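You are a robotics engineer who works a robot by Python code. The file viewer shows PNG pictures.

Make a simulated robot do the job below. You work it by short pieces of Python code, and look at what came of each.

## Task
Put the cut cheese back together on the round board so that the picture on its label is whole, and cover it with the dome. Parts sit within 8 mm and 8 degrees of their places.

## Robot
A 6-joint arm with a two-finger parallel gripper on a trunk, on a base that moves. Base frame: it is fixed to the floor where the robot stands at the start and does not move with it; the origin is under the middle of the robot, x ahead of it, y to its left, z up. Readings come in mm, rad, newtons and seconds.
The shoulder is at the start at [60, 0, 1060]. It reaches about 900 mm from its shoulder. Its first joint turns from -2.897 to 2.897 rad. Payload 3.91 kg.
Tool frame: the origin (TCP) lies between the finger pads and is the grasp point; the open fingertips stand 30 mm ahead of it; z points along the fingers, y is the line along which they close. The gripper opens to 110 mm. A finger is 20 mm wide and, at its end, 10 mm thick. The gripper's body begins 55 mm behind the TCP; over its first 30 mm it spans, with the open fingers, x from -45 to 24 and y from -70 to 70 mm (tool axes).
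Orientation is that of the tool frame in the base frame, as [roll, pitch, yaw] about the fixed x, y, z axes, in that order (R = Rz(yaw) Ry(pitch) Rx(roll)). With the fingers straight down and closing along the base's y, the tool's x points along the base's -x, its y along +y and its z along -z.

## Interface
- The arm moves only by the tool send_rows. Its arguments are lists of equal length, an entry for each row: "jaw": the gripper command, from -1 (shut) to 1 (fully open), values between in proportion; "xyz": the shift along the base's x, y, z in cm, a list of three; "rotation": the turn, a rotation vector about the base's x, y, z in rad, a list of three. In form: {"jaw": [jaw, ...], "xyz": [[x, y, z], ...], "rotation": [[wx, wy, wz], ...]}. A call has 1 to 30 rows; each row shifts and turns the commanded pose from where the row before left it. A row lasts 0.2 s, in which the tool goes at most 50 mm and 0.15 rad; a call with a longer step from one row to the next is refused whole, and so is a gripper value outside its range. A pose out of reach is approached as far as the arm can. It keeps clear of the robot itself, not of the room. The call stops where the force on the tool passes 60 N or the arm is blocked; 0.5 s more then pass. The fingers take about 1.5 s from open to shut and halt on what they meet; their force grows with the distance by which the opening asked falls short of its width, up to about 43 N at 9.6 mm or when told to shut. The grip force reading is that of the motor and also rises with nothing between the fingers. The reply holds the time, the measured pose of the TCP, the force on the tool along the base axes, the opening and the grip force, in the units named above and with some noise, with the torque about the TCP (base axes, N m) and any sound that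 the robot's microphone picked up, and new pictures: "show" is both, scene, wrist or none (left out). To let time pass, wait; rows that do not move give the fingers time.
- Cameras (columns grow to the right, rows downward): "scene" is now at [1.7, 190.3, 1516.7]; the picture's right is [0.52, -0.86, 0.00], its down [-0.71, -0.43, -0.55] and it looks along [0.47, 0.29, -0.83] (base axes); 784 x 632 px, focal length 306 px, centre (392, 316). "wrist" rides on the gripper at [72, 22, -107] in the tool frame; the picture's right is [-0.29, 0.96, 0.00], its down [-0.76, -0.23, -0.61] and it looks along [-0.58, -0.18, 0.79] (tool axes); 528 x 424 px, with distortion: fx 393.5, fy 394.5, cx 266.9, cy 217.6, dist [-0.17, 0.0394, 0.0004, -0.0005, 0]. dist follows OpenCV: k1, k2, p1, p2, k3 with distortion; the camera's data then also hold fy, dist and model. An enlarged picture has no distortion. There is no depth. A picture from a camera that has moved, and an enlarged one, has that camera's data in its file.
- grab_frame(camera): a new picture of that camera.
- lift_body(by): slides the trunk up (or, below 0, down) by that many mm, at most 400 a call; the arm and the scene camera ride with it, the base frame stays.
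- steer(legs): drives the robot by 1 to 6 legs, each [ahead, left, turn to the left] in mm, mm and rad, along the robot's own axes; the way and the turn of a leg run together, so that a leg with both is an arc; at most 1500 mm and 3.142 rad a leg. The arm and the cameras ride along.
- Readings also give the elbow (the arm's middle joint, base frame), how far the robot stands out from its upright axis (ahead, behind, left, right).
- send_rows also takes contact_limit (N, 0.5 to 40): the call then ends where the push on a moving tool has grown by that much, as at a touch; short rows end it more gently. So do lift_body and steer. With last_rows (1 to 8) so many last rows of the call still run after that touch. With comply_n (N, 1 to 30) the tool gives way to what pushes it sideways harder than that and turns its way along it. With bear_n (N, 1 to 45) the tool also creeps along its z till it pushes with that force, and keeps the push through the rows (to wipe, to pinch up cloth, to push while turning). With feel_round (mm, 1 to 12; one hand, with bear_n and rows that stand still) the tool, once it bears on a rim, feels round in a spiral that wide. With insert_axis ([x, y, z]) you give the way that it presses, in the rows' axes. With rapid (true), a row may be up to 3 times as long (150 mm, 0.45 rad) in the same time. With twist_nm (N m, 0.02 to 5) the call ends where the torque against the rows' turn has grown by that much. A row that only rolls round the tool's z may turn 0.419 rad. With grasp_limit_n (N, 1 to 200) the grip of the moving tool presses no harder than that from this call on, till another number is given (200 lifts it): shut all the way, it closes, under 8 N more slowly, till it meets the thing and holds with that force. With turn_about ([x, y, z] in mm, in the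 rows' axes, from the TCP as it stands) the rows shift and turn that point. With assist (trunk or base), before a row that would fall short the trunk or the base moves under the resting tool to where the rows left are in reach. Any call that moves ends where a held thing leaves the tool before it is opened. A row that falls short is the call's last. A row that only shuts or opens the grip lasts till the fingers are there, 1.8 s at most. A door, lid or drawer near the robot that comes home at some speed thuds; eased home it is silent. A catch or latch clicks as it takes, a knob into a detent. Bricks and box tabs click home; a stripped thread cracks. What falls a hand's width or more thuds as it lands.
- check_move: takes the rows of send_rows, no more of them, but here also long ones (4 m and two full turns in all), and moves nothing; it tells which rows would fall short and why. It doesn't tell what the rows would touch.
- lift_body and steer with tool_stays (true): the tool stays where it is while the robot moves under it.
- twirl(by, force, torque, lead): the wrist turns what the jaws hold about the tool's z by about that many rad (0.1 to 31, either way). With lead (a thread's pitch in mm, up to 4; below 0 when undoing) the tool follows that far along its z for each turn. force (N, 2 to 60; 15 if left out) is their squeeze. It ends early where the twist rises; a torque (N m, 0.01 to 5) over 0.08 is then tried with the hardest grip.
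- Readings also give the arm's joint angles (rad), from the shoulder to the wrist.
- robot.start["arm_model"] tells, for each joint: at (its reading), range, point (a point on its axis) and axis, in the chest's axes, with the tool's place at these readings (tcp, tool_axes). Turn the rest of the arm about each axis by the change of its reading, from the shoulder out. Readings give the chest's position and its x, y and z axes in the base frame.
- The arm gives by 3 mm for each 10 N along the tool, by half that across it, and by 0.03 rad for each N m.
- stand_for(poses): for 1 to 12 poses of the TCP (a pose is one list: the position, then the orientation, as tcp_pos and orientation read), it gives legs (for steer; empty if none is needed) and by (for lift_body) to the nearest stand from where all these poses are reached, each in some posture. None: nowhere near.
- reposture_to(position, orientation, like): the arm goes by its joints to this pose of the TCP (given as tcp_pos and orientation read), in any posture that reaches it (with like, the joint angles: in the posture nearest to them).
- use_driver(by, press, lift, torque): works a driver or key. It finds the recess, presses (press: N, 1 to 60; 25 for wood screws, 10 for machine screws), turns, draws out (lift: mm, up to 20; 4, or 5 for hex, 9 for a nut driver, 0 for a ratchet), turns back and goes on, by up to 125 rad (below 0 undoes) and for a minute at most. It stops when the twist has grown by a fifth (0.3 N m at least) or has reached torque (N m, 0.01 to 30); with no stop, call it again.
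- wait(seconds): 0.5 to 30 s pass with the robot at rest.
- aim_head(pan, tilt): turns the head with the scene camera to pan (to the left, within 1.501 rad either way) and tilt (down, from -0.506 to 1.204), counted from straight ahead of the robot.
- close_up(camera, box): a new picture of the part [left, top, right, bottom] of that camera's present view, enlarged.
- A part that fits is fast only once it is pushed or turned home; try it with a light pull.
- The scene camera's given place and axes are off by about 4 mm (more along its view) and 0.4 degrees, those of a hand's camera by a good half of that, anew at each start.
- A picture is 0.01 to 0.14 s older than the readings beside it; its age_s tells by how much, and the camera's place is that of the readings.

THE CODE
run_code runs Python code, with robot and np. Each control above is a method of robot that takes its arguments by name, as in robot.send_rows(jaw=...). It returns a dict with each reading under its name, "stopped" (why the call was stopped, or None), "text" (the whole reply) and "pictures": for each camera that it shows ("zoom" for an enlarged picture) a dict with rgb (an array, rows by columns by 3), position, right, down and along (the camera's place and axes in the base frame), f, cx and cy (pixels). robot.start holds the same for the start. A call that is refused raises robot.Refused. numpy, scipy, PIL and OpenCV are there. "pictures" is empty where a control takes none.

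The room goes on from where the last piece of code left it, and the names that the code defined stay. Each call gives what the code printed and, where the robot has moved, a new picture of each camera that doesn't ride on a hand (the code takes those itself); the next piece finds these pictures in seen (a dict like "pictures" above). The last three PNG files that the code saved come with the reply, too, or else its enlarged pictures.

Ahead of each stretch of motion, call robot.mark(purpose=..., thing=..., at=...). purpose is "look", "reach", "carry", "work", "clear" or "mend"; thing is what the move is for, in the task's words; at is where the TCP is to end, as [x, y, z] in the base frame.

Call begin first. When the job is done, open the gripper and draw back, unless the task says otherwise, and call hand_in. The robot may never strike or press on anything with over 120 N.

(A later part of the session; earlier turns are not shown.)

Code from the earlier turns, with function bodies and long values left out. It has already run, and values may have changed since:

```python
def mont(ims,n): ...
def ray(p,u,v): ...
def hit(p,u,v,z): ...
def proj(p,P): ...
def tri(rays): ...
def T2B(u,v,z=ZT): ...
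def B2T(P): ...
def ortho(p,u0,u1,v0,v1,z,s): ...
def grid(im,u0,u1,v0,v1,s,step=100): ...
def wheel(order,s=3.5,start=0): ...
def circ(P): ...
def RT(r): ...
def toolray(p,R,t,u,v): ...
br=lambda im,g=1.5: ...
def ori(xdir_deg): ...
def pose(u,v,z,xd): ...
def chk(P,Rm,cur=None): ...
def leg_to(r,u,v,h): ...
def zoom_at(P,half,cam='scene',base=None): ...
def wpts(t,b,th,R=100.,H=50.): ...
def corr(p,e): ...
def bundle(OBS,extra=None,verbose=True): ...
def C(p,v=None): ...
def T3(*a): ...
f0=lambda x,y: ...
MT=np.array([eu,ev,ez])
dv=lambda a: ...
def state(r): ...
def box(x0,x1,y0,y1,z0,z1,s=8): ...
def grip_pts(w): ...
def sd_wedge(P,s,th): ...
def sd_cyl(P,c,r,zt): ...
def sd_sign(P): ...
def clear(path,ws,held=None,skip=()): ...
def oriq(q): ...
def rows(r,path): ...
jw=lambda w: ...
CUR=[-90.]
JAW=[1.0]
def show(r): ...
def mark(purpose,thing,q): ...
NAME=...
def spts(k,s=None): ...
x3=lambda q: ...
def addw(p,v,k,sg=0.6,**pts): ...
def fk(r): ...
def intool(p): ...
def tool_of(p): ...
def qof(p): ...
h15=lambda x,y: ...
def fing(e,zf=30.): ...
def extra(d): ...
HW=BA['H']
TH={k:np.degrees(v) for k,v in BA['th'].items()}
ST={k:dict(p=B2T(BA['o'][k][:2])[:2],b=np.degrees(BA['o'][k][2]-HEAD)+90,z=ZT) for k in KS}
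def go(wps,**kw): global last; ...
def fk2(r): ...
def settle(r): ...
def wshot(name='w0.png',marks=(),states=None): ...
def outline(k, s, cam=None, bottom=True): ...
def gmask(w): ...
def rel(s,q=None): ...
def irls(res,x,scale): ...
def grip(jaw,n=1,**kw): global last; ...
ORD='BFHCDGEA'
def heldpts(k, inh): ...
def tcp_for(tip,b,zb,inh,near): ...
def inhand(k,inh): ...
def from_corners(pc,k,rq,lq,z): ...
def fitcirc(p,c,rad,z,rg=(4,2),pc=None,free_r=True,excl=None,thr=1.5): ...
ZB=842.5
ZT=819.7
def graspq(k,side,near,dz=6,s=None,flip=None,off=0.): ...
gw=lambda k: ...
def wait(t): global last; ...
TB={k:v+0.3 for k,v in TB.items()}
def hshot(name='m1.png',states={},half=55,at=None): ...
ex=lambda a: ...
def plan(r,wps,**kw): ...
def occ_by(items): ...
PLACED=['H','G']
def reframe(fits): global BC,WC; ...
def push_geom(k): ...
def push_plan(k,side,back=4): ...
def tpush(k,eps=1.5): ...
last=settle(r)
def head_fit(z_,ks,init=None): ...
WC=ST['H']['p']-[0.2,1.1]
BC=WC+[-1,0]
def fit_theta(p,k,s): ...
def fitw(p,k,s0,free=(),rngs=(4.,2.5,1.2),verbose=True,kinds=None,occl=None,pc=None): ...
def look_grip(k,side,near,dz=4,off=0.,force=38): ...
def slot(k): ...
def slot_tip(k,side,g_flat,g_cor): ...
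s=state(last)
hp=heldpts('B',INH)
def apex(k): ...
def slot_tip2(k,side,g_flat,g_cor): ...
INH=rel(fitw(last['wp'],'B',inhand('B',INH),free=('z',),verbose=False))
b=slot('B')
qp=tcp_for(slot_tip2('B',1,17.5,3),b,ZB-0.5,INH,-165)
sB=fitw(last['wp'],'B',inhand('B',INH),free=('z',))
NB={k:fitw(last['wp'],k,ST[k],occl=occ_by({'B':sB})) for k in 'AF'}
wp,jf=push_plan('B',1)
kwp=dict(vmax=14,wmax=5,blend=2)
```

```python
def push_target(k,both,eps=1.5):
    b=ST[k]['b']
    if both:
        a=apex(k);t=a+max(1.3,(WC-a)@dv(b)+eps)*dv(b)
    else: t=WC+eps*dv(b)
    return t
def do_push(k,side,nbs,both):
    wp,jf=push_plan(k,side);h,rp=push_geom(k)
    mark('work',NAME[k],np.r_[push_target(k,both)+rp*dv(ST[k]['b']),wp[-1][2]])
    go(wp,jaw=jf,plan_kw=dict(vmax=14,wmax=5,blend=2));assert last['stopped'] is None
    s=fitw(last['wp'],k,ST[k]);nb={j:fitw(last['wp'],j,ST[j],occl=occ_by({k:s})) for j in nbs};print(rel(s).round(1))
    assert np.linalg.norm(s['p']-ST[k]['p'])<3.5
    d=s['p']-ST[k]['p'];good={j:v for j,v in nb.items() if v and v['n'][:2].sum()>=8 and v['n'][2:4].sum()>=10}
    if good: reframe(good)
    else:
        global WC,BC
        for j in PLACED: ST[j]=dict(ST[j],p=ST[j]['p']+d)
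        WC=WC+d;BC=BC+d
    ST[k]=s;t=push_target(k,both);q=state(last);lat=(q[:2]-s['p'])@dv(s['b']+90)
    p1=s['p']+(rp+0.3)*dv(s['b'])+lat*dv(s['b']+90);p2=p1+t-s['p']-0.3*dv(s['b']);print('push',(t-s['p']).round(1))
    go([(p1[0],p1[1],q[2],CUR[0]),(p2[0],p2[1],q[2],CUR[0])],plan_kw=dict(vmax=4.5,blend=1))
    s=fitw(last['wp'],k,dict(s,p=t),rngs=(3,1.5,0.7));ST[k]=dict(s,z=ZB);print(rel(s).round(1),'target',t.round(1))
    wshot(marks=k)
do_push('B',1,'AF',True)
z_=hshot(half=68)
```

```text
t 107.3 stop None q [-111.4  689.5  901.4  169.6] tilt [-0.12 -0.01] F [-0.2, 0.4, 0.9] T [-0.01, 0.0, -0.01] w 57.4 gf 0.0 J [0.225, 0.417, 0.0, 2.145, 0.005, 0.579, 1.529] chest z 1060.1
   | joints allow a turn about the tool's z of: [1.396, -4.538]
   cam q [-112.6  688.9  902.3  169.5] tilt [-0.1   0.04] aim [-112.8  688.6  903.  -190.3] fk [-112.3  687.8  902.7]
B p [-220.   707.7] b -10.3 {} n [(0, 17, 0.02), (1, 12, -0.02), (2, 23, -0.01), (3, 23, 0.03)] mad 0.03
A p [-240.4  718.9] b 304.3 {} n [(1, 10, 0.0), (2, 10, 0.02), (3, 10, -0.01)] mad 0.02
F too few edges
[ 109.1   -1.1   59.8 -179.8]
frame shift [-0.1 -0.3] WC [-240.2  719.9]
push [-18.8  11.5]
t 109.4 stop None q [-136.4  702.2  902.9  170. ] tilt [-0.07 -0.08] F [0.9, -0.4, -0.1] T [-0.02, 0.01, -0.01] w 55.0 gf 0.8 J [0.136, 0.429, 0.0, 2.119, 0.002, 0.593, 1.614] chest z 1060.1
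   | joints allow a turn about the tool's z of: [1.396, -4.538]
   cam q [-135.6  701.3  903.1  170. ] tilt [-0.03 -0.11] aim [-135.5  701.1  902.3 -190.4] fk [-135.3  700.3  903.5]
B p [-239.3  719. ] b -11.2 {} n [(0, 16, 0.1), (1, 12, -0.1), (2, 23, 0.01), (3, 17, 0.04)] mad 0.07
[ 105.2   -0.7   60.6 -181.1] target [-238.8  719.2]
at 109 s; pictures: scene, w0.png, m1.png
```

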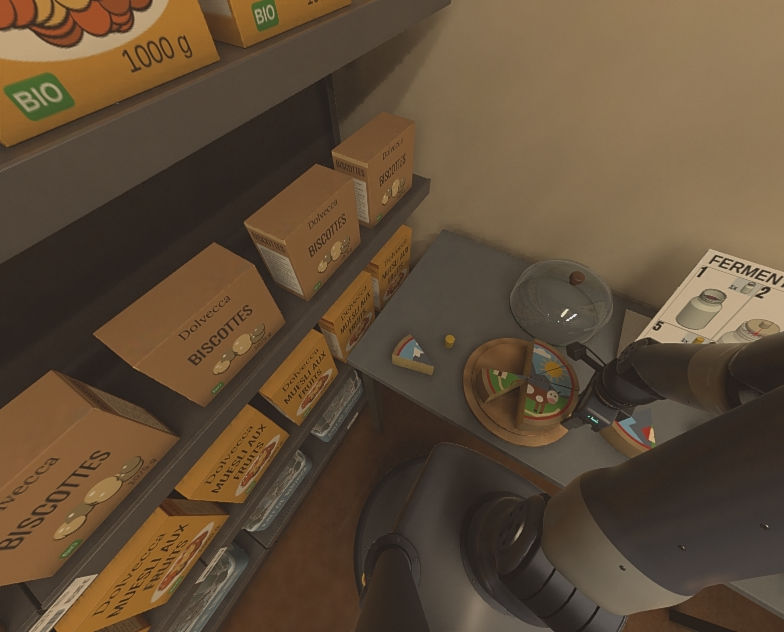

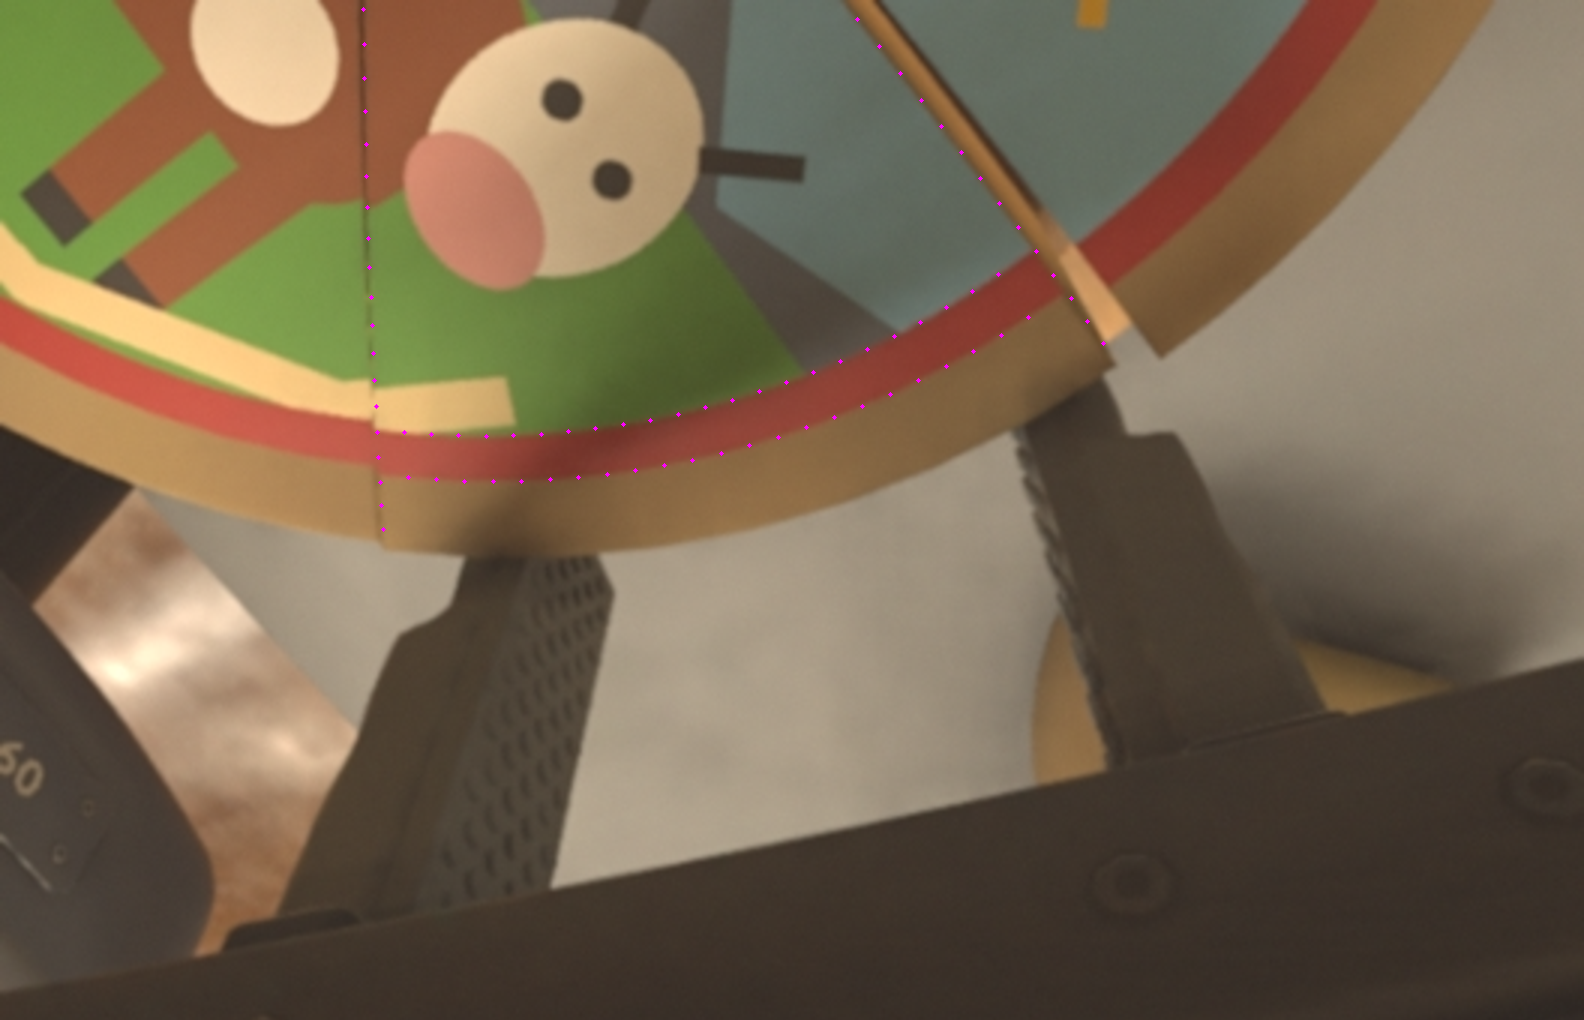

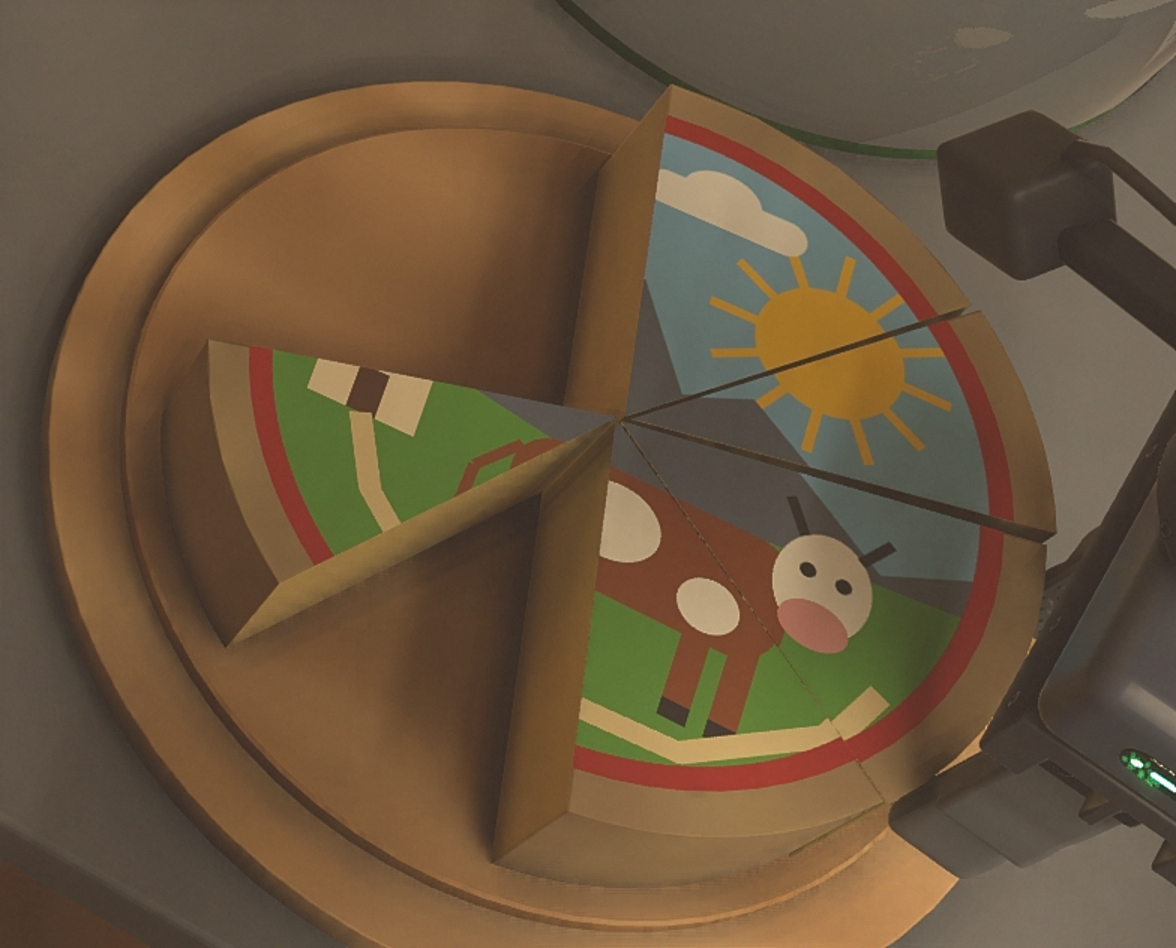

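```python
PLACED.append('B')
def head_fit(z_,ks,init=None,dz=1.8):
    out={}
    for k in ks:
        s0_=dict((init or ST)[k],z=ZB+dz,droop=0.)
        o=fitw(z_,k,s0_,kinds=[0,1,2,3],rngs=(2.5,1.2,0.6));out[k]=dict(o,z=ZB) if o else None
    return out
HF=head_fit(z_,PLACED)
qg=graspq('E',-1,-180);s=state(last);print(qg,gw('E'),CUR)
o=6*dv(ST['B']['b']);j0=JAW[0]
wp=[(s[0]+o[0],s[1]+o[1],s[2]+8,CUR[0]),(s[0]+o[0]+10,s[1]+o[1],955,CUR[0]),(qg[0],qg[1]-8,955,qg[3]),(qg[0],qg[1],ZT+HW+42,qg[3])]
jf=lambda i,n,q:j0 if i<3 else jw(gw('E')+14)
kwp=dict(vmax=42,blend=[5,25,30])
go(wp,dry=True,jaw=jf,plan_kw=kwp)
print(clear([(T2B(*qg[:3]),ori(qg[3]))],[gw('E')+14]))
```

```text
H p [-241.4  720.2] b 74.8 {} n [(0, 31, -0.14), (1, 31, 0.19), (2, 24, 0.0), (3, 24, -0.1)] mad 0.10
G p [-243.1  719.1] b 217.8 {} n [(0, 31, -0.04), (1, 31, 0.05), (2, 17, 0.13), (3, 17, -0.15)] mad 0.06
F p [-239.8  720.3] b 31.5 {} n [(0, 31, -0.14), (1, 31, 0.15), (2, 15, 0.04), (3, 15, -0.23)] mad 0.15
A p [-243.   718.2] b 303.1 {} n [(0, 30, -0.02), (1, 25, 0.01), (2, 20, 0.01), (3, 20, -0.08)] mad 0.08
B p [-241.6  718.5] b -11.3 {} n [(0, 24, -0.25), (1, 31, 0.06), (2, 23, -0.01), (3, 23, -0.03)] mad 0.07
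(np.float64(180.04343006913368), np.float64(837.755897624343), np.float64(876.8663394634924), np.float64(-183.0068544343785)) 72.74702661359814 [np.float64(-190.00949409476618)]
12 rows; clear {'sign': 35.7, 'board': 44.2, 'A': 13.0, 'B': 6.8, 'E': 14.4, 'F': 10.9}
every row is in reach
{'sign': 17.6, 'E': 8.0}
at 109 s; pictures: scene
```

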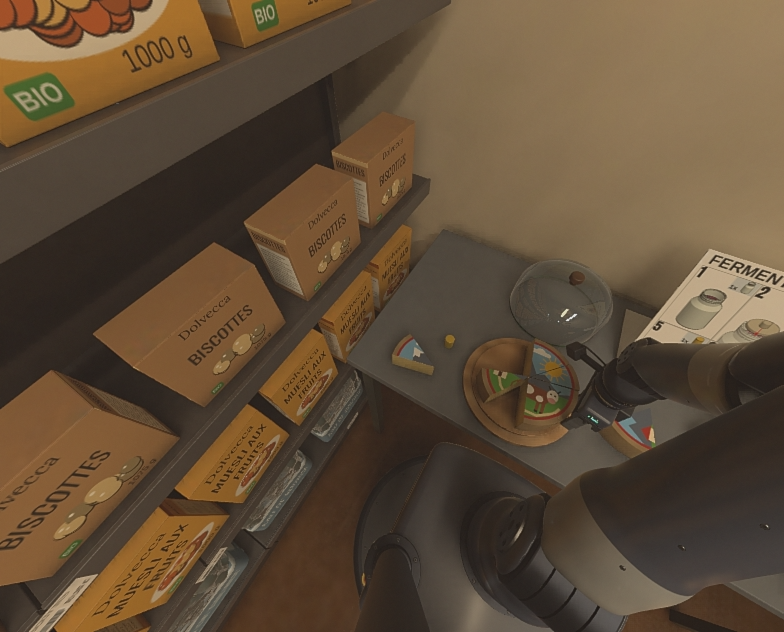

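```python
for k in PLACED: ST[k]=dict(HF[k],p=HF[k]['p']+[1.3,0.5])
WC=np.array([-241.9,719.2])+[1.3,0.5];BC=WC+[-0.5,-0.3]
mark('reach',NAME['E'],qg)
go(wp,jaw=jf,plan_kw=kwp)
INH=look_grip('E',-1,-180,dz=8)
b=slot('E');qp=tcp_for(slot_tip2('E',-1,20,7),b,ZB,INH,60);print(b,qp,apex('E'))
s=state(last);hp=heldpts('E',INH)
wp=[(s[0],s[1]-3,950,CUR[0]),(60,740,985,-110),(qp[0]+2,qp[1]-4,982,qp[3]),(qp[0],qp[1]-1,940,qp[3]),(qp[0],qp[1],qp[2]+10,qp[3])]
kwp=dict(vmax=38,wmax=8.4,blend=[30,60,20,10])
go(wp,dry=True,held=hp,skip='E',width=73,plan_kw=kwp)
# the poses of the later slide and push, near the robot's own body
t=slot_tip2('E',-1,17.5,4);a=b-TH['E']/2
for q_ in (np.r_[t+113.4*dv(a)+36.4*dv(a+90),903,a-180],np.r_[t+109*dv(b),903,b-180]):
    go(wp[:-1]+[tuple(q_)],dry=True,skip='E',width=73,plan_kw=kwp)
```

```text
t 112.9 stop None q [180.6 838.2 910.7 176.5] tilt [-0.29 -0.01] F [-0.2, -0.6, 0.4] T [-0.01, 0.01, 0.0] w 87.2 gf 0.0 J [0.703, 0.916, 0.0, 1.155, 0.003, 1.072, 0.93] chest z 1060.9
   | joints allow a turn about the tool's z of: [2.094, -3.84]
   cam q [180.7 838.4 913.  176.6] tilt [-0.19  0.07] aim [ 180.   837.8  912.9 -183. ] fk [181.4 838.5 913.6]
E p [112.3 803.8] b 20.6 {} n [(0, 30, -0.29), (1, 31, 0.06), (2, 22, -0.06), (3, 22, -0.09), (4, 15, 0.11), (5, 10, 0.1)] mad 0.12
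E p [112.  803.8] b 20.6 {'z': 821.0} n [(0, 31, -0.02), (1, 31, -0.0), (2, 22, 0.01), (3, 22, 0.0), (4, 15, -0.0), (5, 10, 0.05)] mad 0.04
[  66.6  -38.5   92.1 -156. ]
t 114.1 stop None q [179.2 835.8 879.2 177.2] tilt [-0.29 -0.08] F [0.4, 0.8, -0.5] T [-0.03, 0.01, 0.03] w 87.2 gf 0.0 J [0.705, 0.965, 0.0, 1.178, 0.003, 1.002, 0.918] chest z 1060.9
   | joints allow a turn about the tool's z of: [2.094, -3.84]
   cam q [179.7 835.4 879.8 177.1] tilt [-0.43 -0.09] aim [ 181.5  836.7  880.1 -182.9] fk [180.4 835.6 880.4]
t 115.1 stop None q [181.1 836.3 878.7 177.3] tilt [0.18 0.25] F [0.1, -0.1, -0.6] T [0.0, -0.1, 0.0] w 72.8 gf 36.4 J [0.703, 0.96, 0.0, 1.187, 0.0, 0.991, 0.922] chest z 1060.9
   | mean force: [0.17, -0.11, 0.09]
   | joints allow a turn about the tool's z of: [2.094, -3.84]
E p [111.3 802.6] b 20.4 {'z': 820.7} n [(0, 19, 0.01), (1, 30, -0.0), (2, 22, -0.0), (3, 22, 0.0), (4, 16, 0.03), (5, 8, -0.02)] mad 0.04
in hand [  66.   -36.    59.5 -156.8] width 72.8 72.7
258.96968281134764 (np.float64(-248.71215118809738), np.float64(610.0824279117521), np.float64(901.9864713557031), np.float64(55.81419816951467)) [-241.88763036  719.40653487]
33 rows; clear {'sign': 32.6, 'airlock': 27.3, 'board': 9.9, 'A': 5.6, 'B': 28.2, 'F': 36.0, 'G': 5.6, 'H': 35.8}
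every row is in reach
34 rows; clear {'sign': 35.3, 'board': 30.5, 'A': 32.7, 'G': 11.1}
every row is in reach
35 rows; clear {'sign': 35.4, 'board': 30.7, 'A': 29.4, 'G': 10.7}
every row is in reach
at 115 s; pictures: scene, w0.png
```

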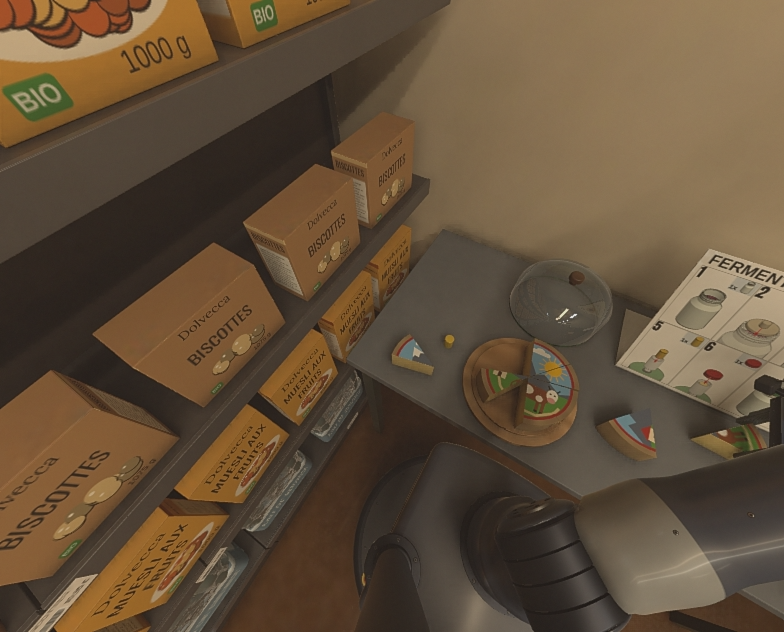

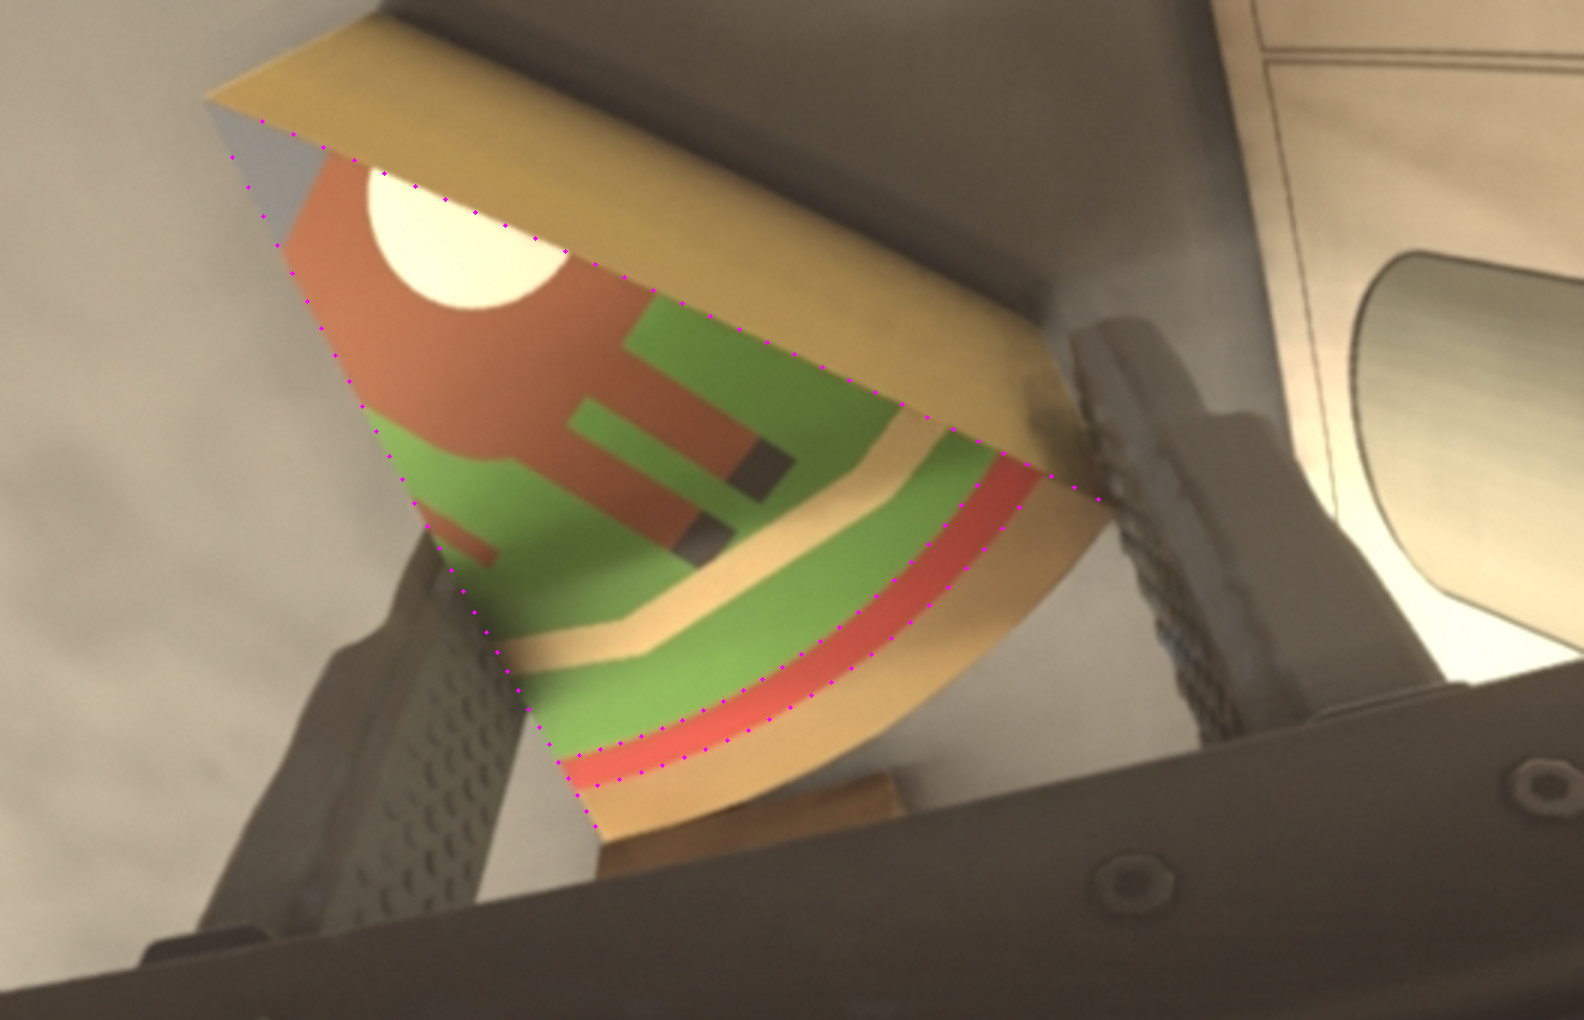

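```python
qp=tcp_for(slot_tip2('E',-1,21,8),b,ZB,INH,60)
wp=[(s[0],s[1]-3,950,CUR[0]+14),(60,740,985,-110),(qp[0]+10,qp[1]-2,984,qp[3]-8),(qp[0],qp[1]-1,950,qp[3]),(qp[0],qp[1],qp[2]+10,qp[3])]
kwp=dict(vmax=42,wmax=8.5,blend=[30,60,20,10])
go(wp,dry=True,held=hp,skip='E',width=73,plan_kw=kwp)
mark('carry',NAME['E'],tcp_for(slot_tip2('E',-1,18,4.5),b,ZB,INH,60))
go(wp,plan_kw=kwp)
def at_slot(k,nbs):
    s=fitw(last['wp'],k,inhand(k,INH),free=('z',));print(rel(s).round(2),INH.round(2))
    nb={j:fitw(last['wp'],j,ST[j],occl=occ_by({k:s})) for j in nbs}
    print({j:(ST[j]['p'].round(1),round(ST[j]['b'],1)) for j in nbs})
    wshot(marks=k+nbs,states={k:s,**{j:v for j,v in nb.items() if v}});return s,nb
sE,NB=at_slot('E','GA')
```

```text
31 rows; clear {'sign': 33.2, 'airlock': 25.1, 'board': 9.9, 'A': 6.5, 'B': 29.2, 'F': 38.5, 'G': 6.6, 'H': 38.2}
every row is in reach
t 123.0 stop None q [-248.1  608.2  910.7   55.8] tilt [0.28 0.15] F [0.1, 0.2, -1.5] T [-0.04, 0.02, 0.0] w 72.7 gf 35.9 J [-0.37, 0.25, 0.0, 2.358, -0.01, 0.534, -2.161] chest z 1059.9
   | joints allow a turn about the tool's z of: [5.061, -0.873]
   cam q [-247.3  608.5  910.6   55.7] tilt [0.22 0.12] aim [-249.2  607.6  912.    55.8] fk [-248.1  607.9  910.7]
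E p [-240.1  683.4] b -100.9 {'z': 851.1} n [(0, 19, -0.03), (1, 29, -0.09), (2, 22, 0.01), (3, 22, 0.03), (4, 4, 0.35), (5, 5, -0.14)] mad 0.08
[  65.96  -36.24   59.49 -156.65] [  65.96  -35.96   59.49 -156.84]
G p [-241.6  719.3] b 217.8 {} n [(1, 24, 0.0), (2, 14, 0.04), (3, 14, -0.1), (4, 1, 1.16)] mad 0.04
A p [-241.7  718.4] b 303.2 {} n [(0, 22, -0.03), (2, 7, 0.03), (3, 8, -0.01)] mad 0.05
{'G': (array([-241.8,  719.6]), np.float64(217.8)), 'A': (array([-241.7,  718.7]), np.float64(303.1))}
at 123 s; pictures: scene, w0.png
```

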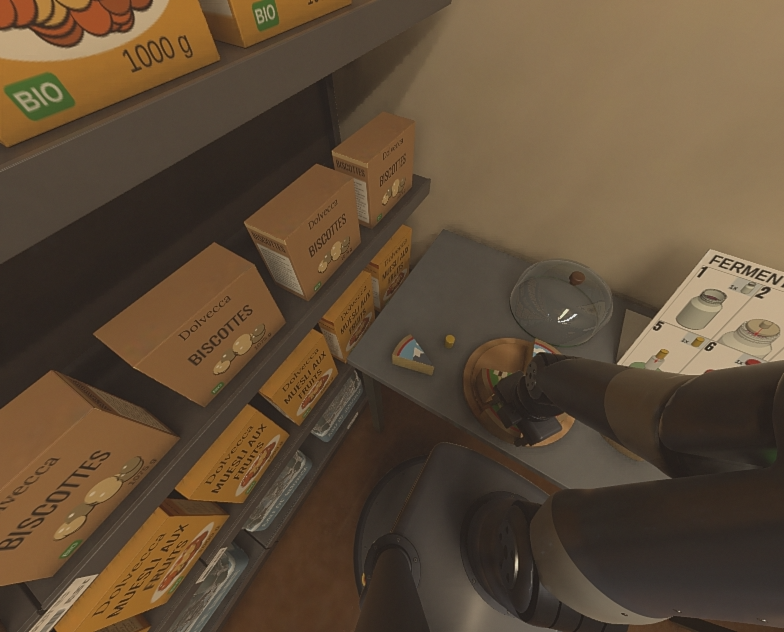

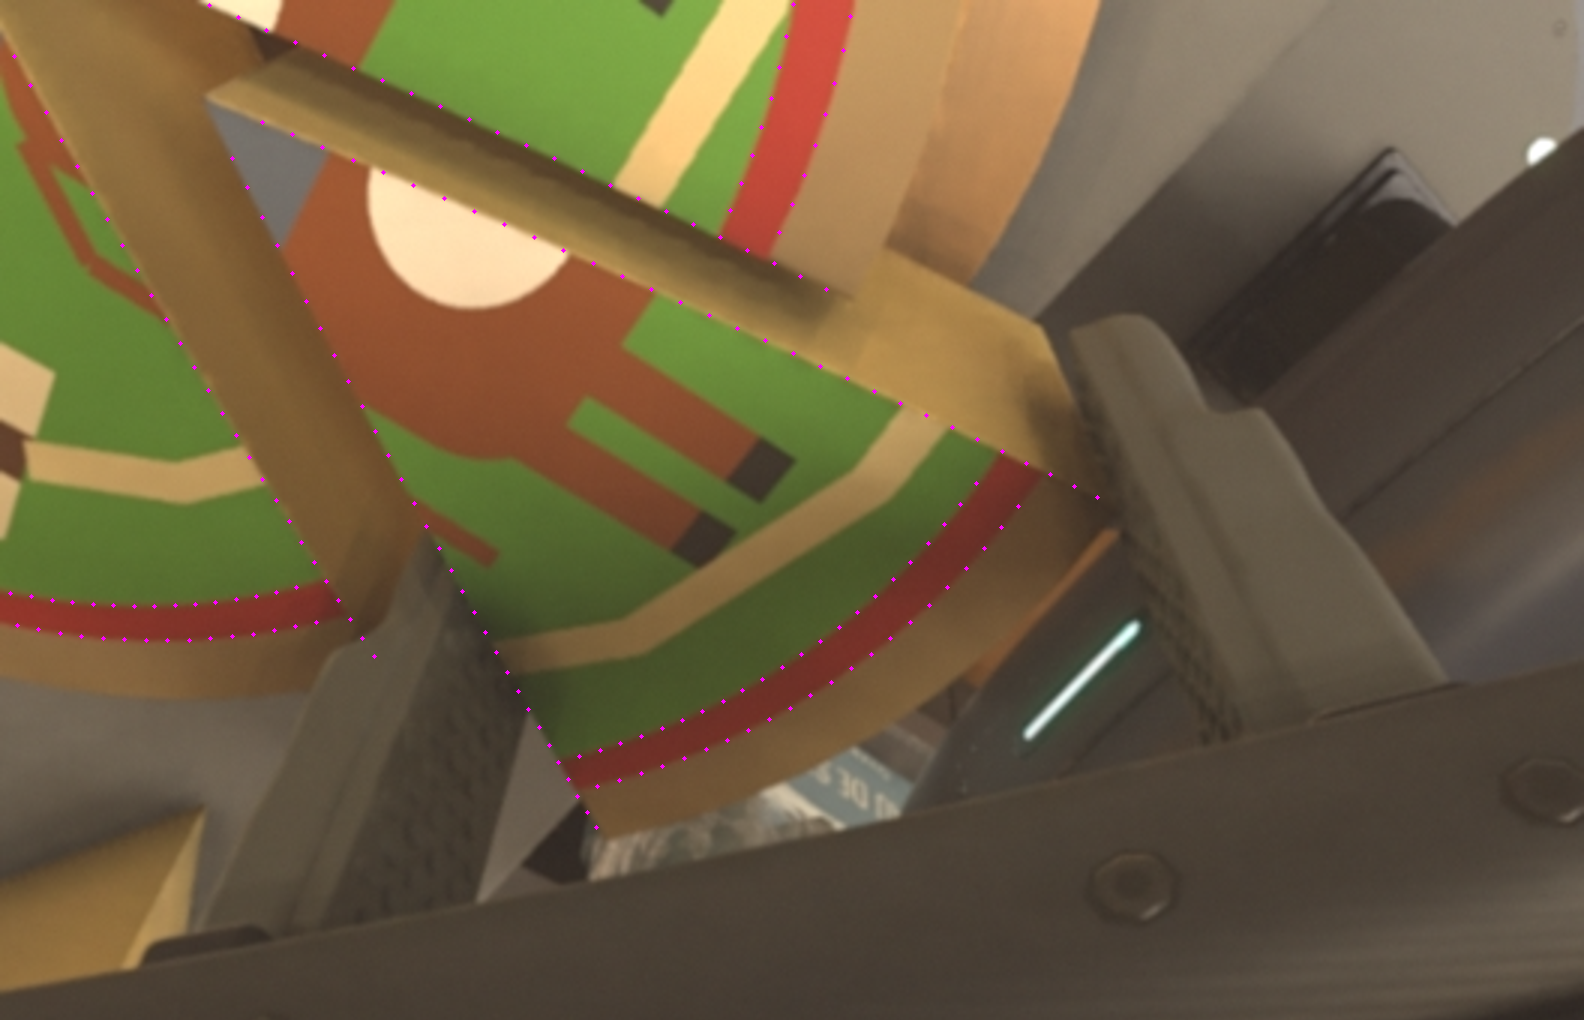

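```python
def set_in_slot(k,side,nbs,NB,tip_fn,near):
    global INH
    reframe(NB);INH=rel(fitw(last['wp'],k,inhand(k,INH),free=('z',),verbose=False));b=slot(k)
    qp=tcp_for(tip_fn(),b,ZB-0.5,INH,near)
    go([qp],dry=True,held=heldpts(k,INH),skip=k,width=gw(k)+7,plan_kw=dict(vmax=5))
    go([qp],plan_kw=dict(vmax=5));assert last['stopped'] is None
    grip(jw(gw(k)+7))
    s=fitw(last['wp'],k,inhand(k,INH),free=('z',));nb={j:fitw(last['wp'],j,ST[j],occl=occ_by({k:s})) for j in nbs}
    reframe({j:v for j,v in nb.items() if v});ST[k]=dict(s,z=ZB);print(rel(s).round(1))
def push_plan(k,side,back=4):
    s=ST[k];q=state(last);q[3]=CUR[0];a=s['b']+side*TH[k]/2;e1=dv(a);n=dv(a-side*90);h,rp=push_geom(k);w=last['grip_width']
    xt=(q[:2]-s['p'])@e1;yt=(q[:2]-s['p'])@n;yf=yt-w/2
    xd=s['b']+180*np.round((q[3]-s['b'])/180);rot=0.68*TH[k]/2;cr,sr=np.cos(np.radians(rot)),np.sin(np.radians(rot))
    p1=q[:2]+max(94-xt,8)*e1
    p15=s['p']+(104.5+10*cr-w/2*sr)*e1+(yf+10*sr+w/2*cr)*n
    p2=s['p']+(rp+back)*dv(s['b'])
    wp=[(p1[0],p1[1],q[2],q[3]),(p15[0],p15[1],q[2],q[3]-side*rot),(p2[0],p2[1],q[2],xd)];j0=JAW[0]
    def jf(i,n_,qq):
        f=np.clip(((qq[3]-q[3])/(xd-q[3])-0.74)/0.2,0,1);return j0+(jw(2*h)-j0)*f
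    return wp,jf
set_in_slot('E',-1,'GA',NB,lambda:slot_tip2('E',-1,18.5,4.5),60)
wp,jf=push_plan('E',-1);print(np.round(wp,1))
kwp=dict(vmax=12,wmax=4,blend=2)
go(wp,dry=True,jaw=jf,plan_kw=kwp)
path,qs=plan(last,wp,**kwp)
for i,(pp,qq) in enumerate(zip(path,qs)):
    w_=(jf(i,0,qq)+1)*55;P=(grip_pts(w_)@pp[1].T+pp[0])@MT.T
    print(qq.round(1),round(w_,1),clear([pp],[w_],skip=('board','B','F','H')),'min v low',P[P[:,2]<900,1].min().round(0))
```

```text
frame shift [ 0.1 -0.3] WC [-240.5  719.4]
4 rows; clear {'board': -0.6, 'A': 3.1, 'B': 23.6, 'F': 31.3, 'G': 0.8, 'H': 31.1}
every row is in reach
t 124.0 stop None q [-245.9  616.7  902.6   55.8] tilt [0.28 0.15] F [-0.1, -0.2, -1.8] T [-0.04, -0.01, 0.01] w 72.7 gf 35.7 J [-0.356, 0.295, 0.0, 2.346, -0.01, 0.499, -2.175] chest z 1059.9
   | joints allow a turn about the tool's z of: [5.061, -0.698]
   cam q [-246.9  615.5  902.9   55.7] tilt [0.27 0.16] aim [-247.1  614.2  901.5   55.7] fk [-247.6  615.   902.9]
t 124.7 stop None q [-247.9  614.5  901.8   55.8] tilt [0.28 0.15] F [-0.6, 0.4, 0.3] T [0.01, -0.02, -0.01] w 79.4 gf 0.0 J [-0.354, 0.298, 0.0, 2.346, -0.012, 0.496, -2.173] chest z 1059.9
   | mean force: [0.2, -0.22, -1.03]
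   | joints allow a turn about the tool's z of: [5.061, -0.698]
E p [-238.7  690.6] b -101.1 {'z': 842.8} n [(0, 20, -0.0), (1, 30, 0.09), (2, 22, -0.01), (3, 22, -0.01), (4, 3, -0.03), (5, 6, -0.19)] mad 0.08
G p [-241.4  719.9] b 217.9 {} n [(1, 19, 0.0), (2, 11, 0.06), (3, 9, -0.09)] mad 0.06
A p [-241.5  719. ] b 303.2 {} n [(0, 27, -0.01), (2, 9, 0.05), (3, 10, -0.04)] mad 0.04
frame shift [0.2 0.6] WC [-240.3  720. ]
[  66.2  -35.7   59.5 -156.9]
[[-262.4  592.7  902.3   55.8]
 [-266.6  584.5  902.3   71.8]
 [-259.8  583.4  902.3   78.9]]
10 rows; clear {'board': 29.5, 'A': 26.4, 'E': 3.4, 'G': 0.5}
every row is in reach
[-249.   612.   902.3   55.8    0. ] 79.7 {'A': 26.4, 'E': 4.5, 'G': 0.6} min v low 574.0
[-254.2  604.6  902.3   55.8    0. ] 79.7 {'A': 32.5, 'E': 4.5, 'G': 0.5} min v low 567.0
[-260.7  595.2  902.3   55.8    0. ] 79.7 {'A': 41.1, 'E': 4.6, 'G': 4.5} min v low 557.0
[-263.3  591.   902.3   59.1    0. ] 79.7 {'A': 43.0, 'E': 4.3, 'G': 12.5} min v low 555.0
[-264.3  589.   902.3   62.9    0. ] 79.7 {'A': 42.3, 'E': 4.4, 'G': 18.2} min v low 556.0
[-265.3  587.1  902.3   66.7    0. ] 79.7 {'A': 41.6, 'E': 5.0, 'G': 23.6} min v low 557.0
[-266.   585.2  902.3   70.5    0. ] 79.7 {'A': 40.7, 'E': 5.9, 'G': 28.7} min v low 558.0
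[-264.2  584.1  902.3   74.3    0. ] 71.5 {'A': 38.1, 'E': 5.1, 'G': 32.4} min v low 561.0
[-261.2  583.6  902.3   77.3    0. ] 54.2 {'A': 35.9, 'E': 3.4, 'G': 35.0} min v low 565.0
[-259.8  583.4  902.3   78.9    0. ] 53.5 {'A': 35.0, 'E': 3.6, 'G': 36.3} min v low 566.0
at 125 s; pictures: scene
```

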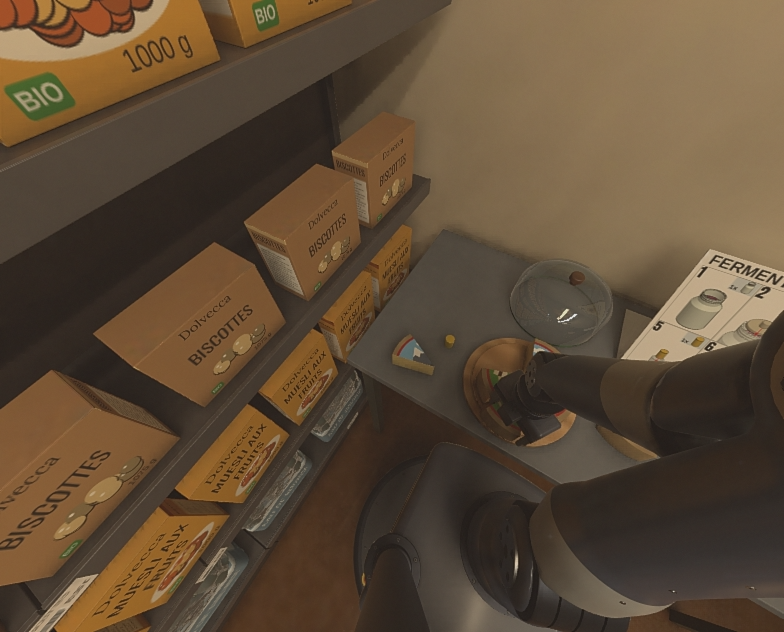

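```python
def do_push(k,side,nbs,both,eps=1.5):
    global WC,BC
    wp,jf=push_plan(k,side);h,rp=push_geom(k)
    mark('work',NAME[k],np.r_[push_target(k,both,eps)+rp*dv(ST[k]['b']),wp[-1][2]])
    go(wp,jaw=jf,plan_kw=dict(vmax=12,wmax=4,blend=2));assert last['stopped'] is None
    s=fitw(last['wp'],k,ST[k]);nb={j:fitw(last['wp'],j,ST[j],occl=occ_by({k:s})) for j in nbs};print(rel(s).round(1))
    assert np.linalg.norm(s['p']-ST[k]['p'])<3.5
    d=s['p']-ST[k]['p'];good={j:v for j,v in nb.items() if v and v['n'][:2].sum()>=8 and v['n'][2:4].sum()>=10}
    if good: reframe(good)
    else:
        for j in PLACED: ST[j]=dict(ST[j],p=ST[j]['p']+d)
        WC=WC+d;BC=BC+d
    ST[k]=s;t=push_target(k,both,eps);q=state(last);lat=(q[:2]-s['p'])@dv(s['b']+90)
    p1=s['p']+(rp+0.3)*dv(s['b'])+lat*dv(s['b']+90);p2=p1+t-s['p']-0.3*dv(s['b']);print('push',(t-s['p']).round(1))
    go([(p1[0],p1[1],q[2],CUR[0]),(p2[0],p2[1],q[2],CUR[0])],plan_kw=dict(vmax=4.5,blend=1))
    s=fitw(last['wp'],k,dict(s,p=t),rngs=(3,1.5,0.7));ST[k]=dict(s,z=ZB);print(rel(s).round(1),'target',t.round(1))
    wshot(marks=k)
do_push('E',-1,'GA',True,eps=2.2)
```

```text
t 127.2 stop None q [-262.5  582.2  901.6   78.9] tilt [-0.03  0.01] F [0.3, 0.6, -0.1] T [-0.01, 0.02, 0.02] w 53.6 gf 0.0 J [-0.48, 0.255, 0.0, 2.419, 0.002, 0.468, -2.466] chest z 1059.9
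   | joints allow a turn about the tool's z of: [5.411, -0.524]
   cam q [-260.4  582.1  901.4   78.9] tilt [-0.    0.05] aim [-259.8  583.4  902.3   78.9] fk [-261.1  581.5  901.5]
E p [-238.7  689.3] b -101.1 {} n [(0, 17, 0.09), (1, 12, -0.17), (2, 22, 0.03), (3, 22, 0.02)] mad 0.06
G p [-241.3  718.8] b 218.0 {} n [(1, 8, 0.02), (2, 6, 0.05), (3, 6, -0.09), (5, 7, -0.05)] mad 0.05
A too few edges
[ 109.4    0.7   58.9 -180. ]
frame shift [ 0.1 -1.1] WC [-240.2  718.9]
push [-3.1 27.6]
t 129.3 stop None q [-263.   613.   900.6   78.8] tilt [ 0.03 -0.01] F [-1.9, -0.3, 0.6] T [-0.04, 0.06, -0.01] w 53.6 gf 0.5 J [-0.424, 0.311, 0.0, 2.33, 0.002, 0.501, -2.519] chest z 1059.9
   | joints allow a turn about the tool's z of: [5.411, -0.524]
   cam q [-263.7  614.2  901.6   78.7] tilt [-0.15  0.05] aim [-262.7  613.8  901.4   78.9] fk [-264.3  613.7  901.7]
E p [-243.2  717.6] b -100.5 {} n [(0, 9, 0.17), (1, 13, -0.09), (2, 22, 0.03), (3, 15, 0.02)] mad 0.05
[ 105.4   -0.2   59.1 -179.2] target [-241.8  717. ]
at 129 s; pictures: scene, w0.png
```

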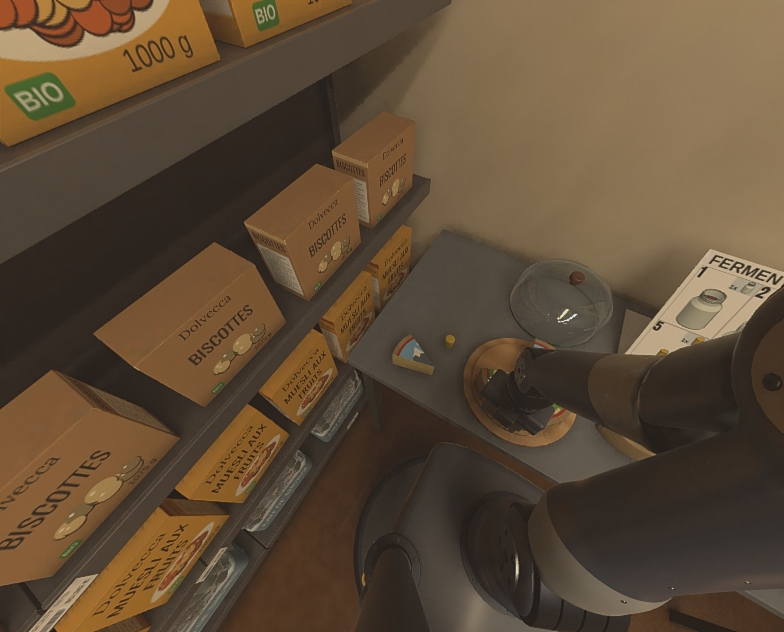

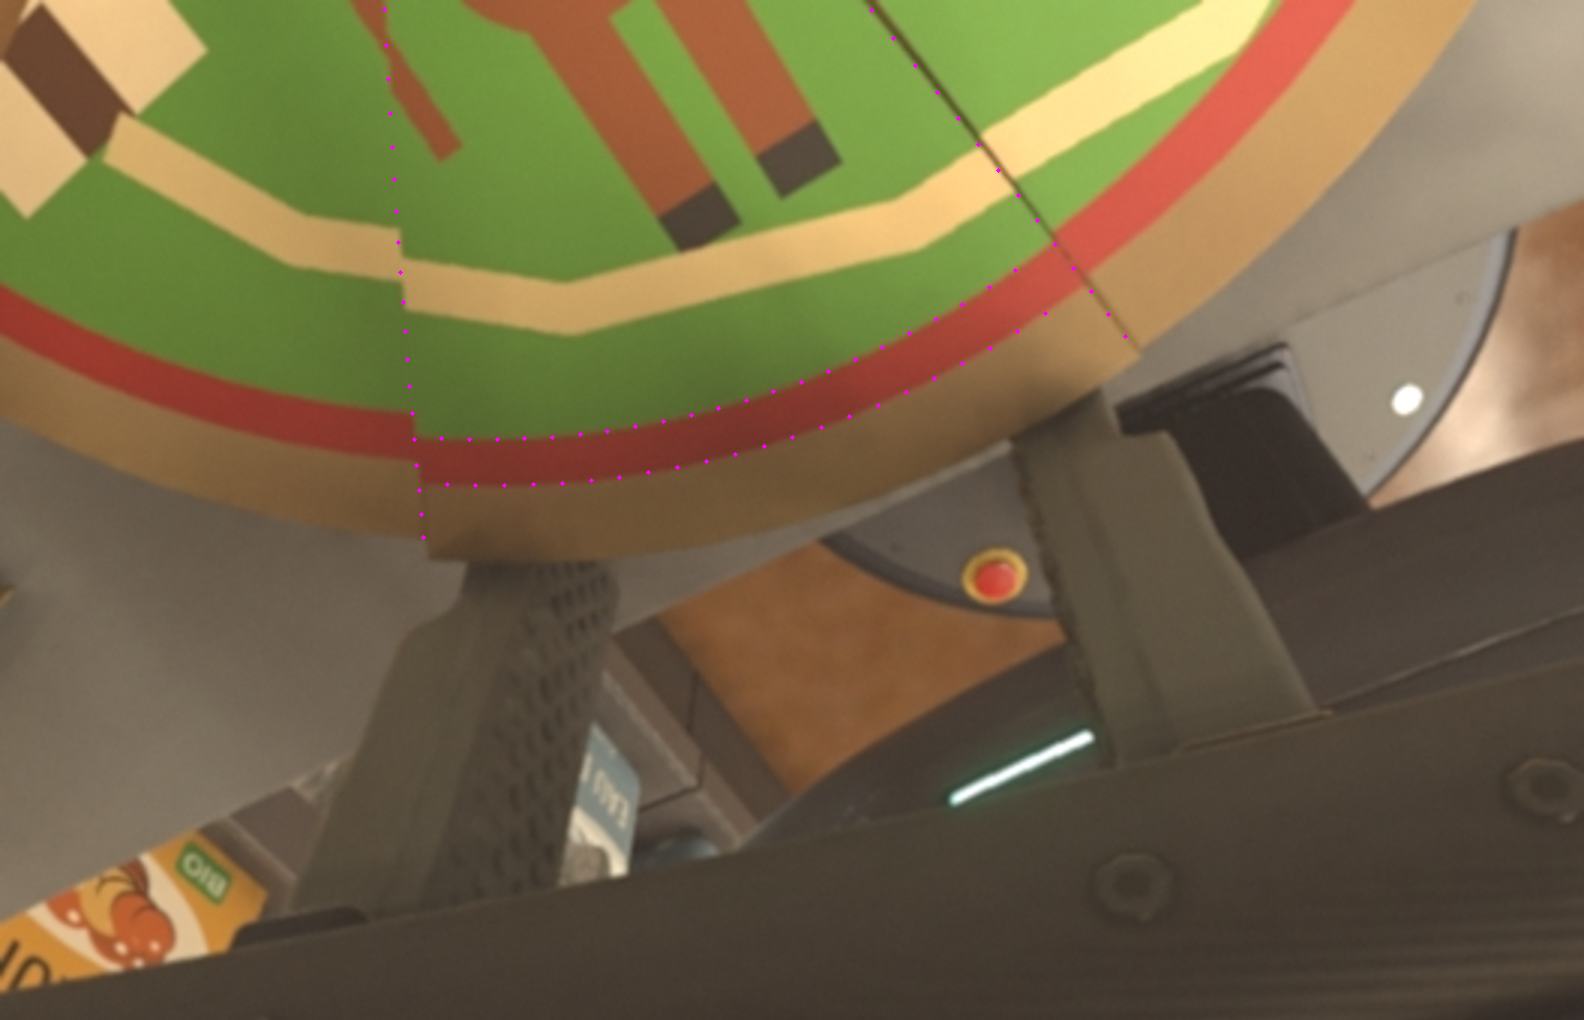

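```python
PLACED.append('E');fitw(last['wp'],'G',ST['G'])
qg=graspq('C',1,20);s=state(last);print(qg,gw('C'),CUR)
o=6*dv(ST['E']['b']);j0=JAW[0]
wp=[(s[0]+o[0],s[1]+o[1],s[2]+8,CUR[0]),(s[0]+o[0]-5,s[1]+o[1],955,CUR[0]),(qg[0]+5,qg[1],950,qg[3]+3),(qg[0],qg[1],ZT+HW+42,qg[3])]
jf=lambda i,n,q:j0 if i<3 else jw(gw('C')+14)
kwp=dict(vmax=42,blend=[5,25,30])
go(wp,dry=True,jaw=jf,plan_kw=kwp)
mark('reach',NAME['C'],qg)
go(wp,jaw=jf,plan_kw=kwp)
INH=look_grip('C',1,20,dz=5)
b=slot('C');qp=tcp_for(WC+16*dv(b)+3*dv(b+90),b,ZB,INH,-40);print(b,qp)
s=state(last);hp=heldpts('C',INH)
wp=[(s[0],s[1],975,CUR[0]),(qp[0]-12,qp[1],978,qp[3]),(qp[0]-2,qp[1],940,qp[3]),(qp[0],qp[1],qp[2]+10,qp[3])]
kwp=dict(vmax=38,wmax=8.3,blend=[45,25,10])
go(wp,dry=True,held=hp,skip='C',width=66,plan_kw=kwp)
```

```text
G p [-241.9  720. ] b 217.8 {} n [(0, 1, 0.46), (1, 10, -0.07), (2, 14, 0.09), (3, 14, -0.06), (4, 1, -0.44), (5, 2, 0.39)] mad 0.09
(np.float64(-508.29066250809103), np.float64(659.1810448953363), np.float64(876.8663394634924), np.float64(13.578665568809043)) 65.1898090904714 [np.float64(78.7756249204068)]
12 rows; clear {'board': 42.7, 'A': 10.6, 'C': 14.4, 'E': 5.7, 'G': 11.2}
every row is in reach
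t 132.3 stop None q [-507.7  658.1  912.8   13.8] tilt [-0.04  0.14] F [-0.3, -0.9, 0.2] T [0.0, 0.0, 0.01] w 79.9 gf 0.1 J [-0.939, 0.628, 0.0, 1.702, -0.003, 0.808, -0.867] chest z 1059.6
   | joints allow a turn about the tool's z of: [3.84, -2.094]
   cam q [-507.5  659.2  914.2   13.8] tilt [0.01 0.28] aim [-508.3  659.2  912.9   13.6] fk [-508.4  658.6  913.7]
C p [-427.5  644.9] b 173.0 {} n [(0, 22, -0.33), (1, 23, 0.12), (2, 19, 0.09), (3, 19, -0.14)] mad 0.14
C p [-426.9  644.8] b 172.8 {'z': 821.4} n [(0, 22, 0.01), (1, 23, -0.01), (2, 19, 0.09), (3, 19, -0.14)] mad 0.09
[ 74.9  33.2  92.8 159. ]
t 133.7 stop None q [-507.7  658.7  875.6   13.5] tilt [0.2  0.14] F [-0.2, -0.1, 0.0] T [0.01, -0.02, -0.01] w 79.9 gf 0.1 J [-0.941, 0.71, 0.0, 1.716, -0.003, 0.712, -0.857] chest z 1059.6
   | joints allow a turn about the tool's z of: [3.84, -2.094]
   cam q [-507.8  658.3  877.4   13.3] tilt [0.14 0.13] aim [-507.4  659.3  877.6   13.3] fk [-508.5  657.6  876.9]
t 135.2 stop None q [-507.5  658.7  875.5   13.3] tilt [-0.14 -0.42] F [0.7, 0.8, -0.1] T [0.03, 0.02, -0.01] w 65.5 gf 38.1 J [-0.934, 0.71, 0.0, 1.717, 0.009, 0.714, -0.871] chest z 1059.6
   | mean force: [-0.03, 0.11, 0.2]
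   | joints allow a turn about the tool's z of: [3.84, -2.094]
C p [-426.2  644.6] b 172.9 {'z': 820.9} n [(0, 18, 0.0), (1, 10, -0.01), (2, 18, 0.13), (3, 17, -0.14)] mad 0.08
in hand [ 74.8  32.1  56.2 159.6] width 65.5 65.2
121.3530712550288 (np.float64(-289.95969635012324), np.float64(802.5561854488727), np.float64(898.743862717807), np.float64(-38.27800663311791))
12 rows; clear {'board': 9.9, 'dome': 19.9, 'A': 16.2, 'B': 17.0, 'E': 15.4, 'F': 17.0, 'G': 14.7, 'H': 6.1}
every row is in reach
at 135 s; pictures: scene, w0.png
```

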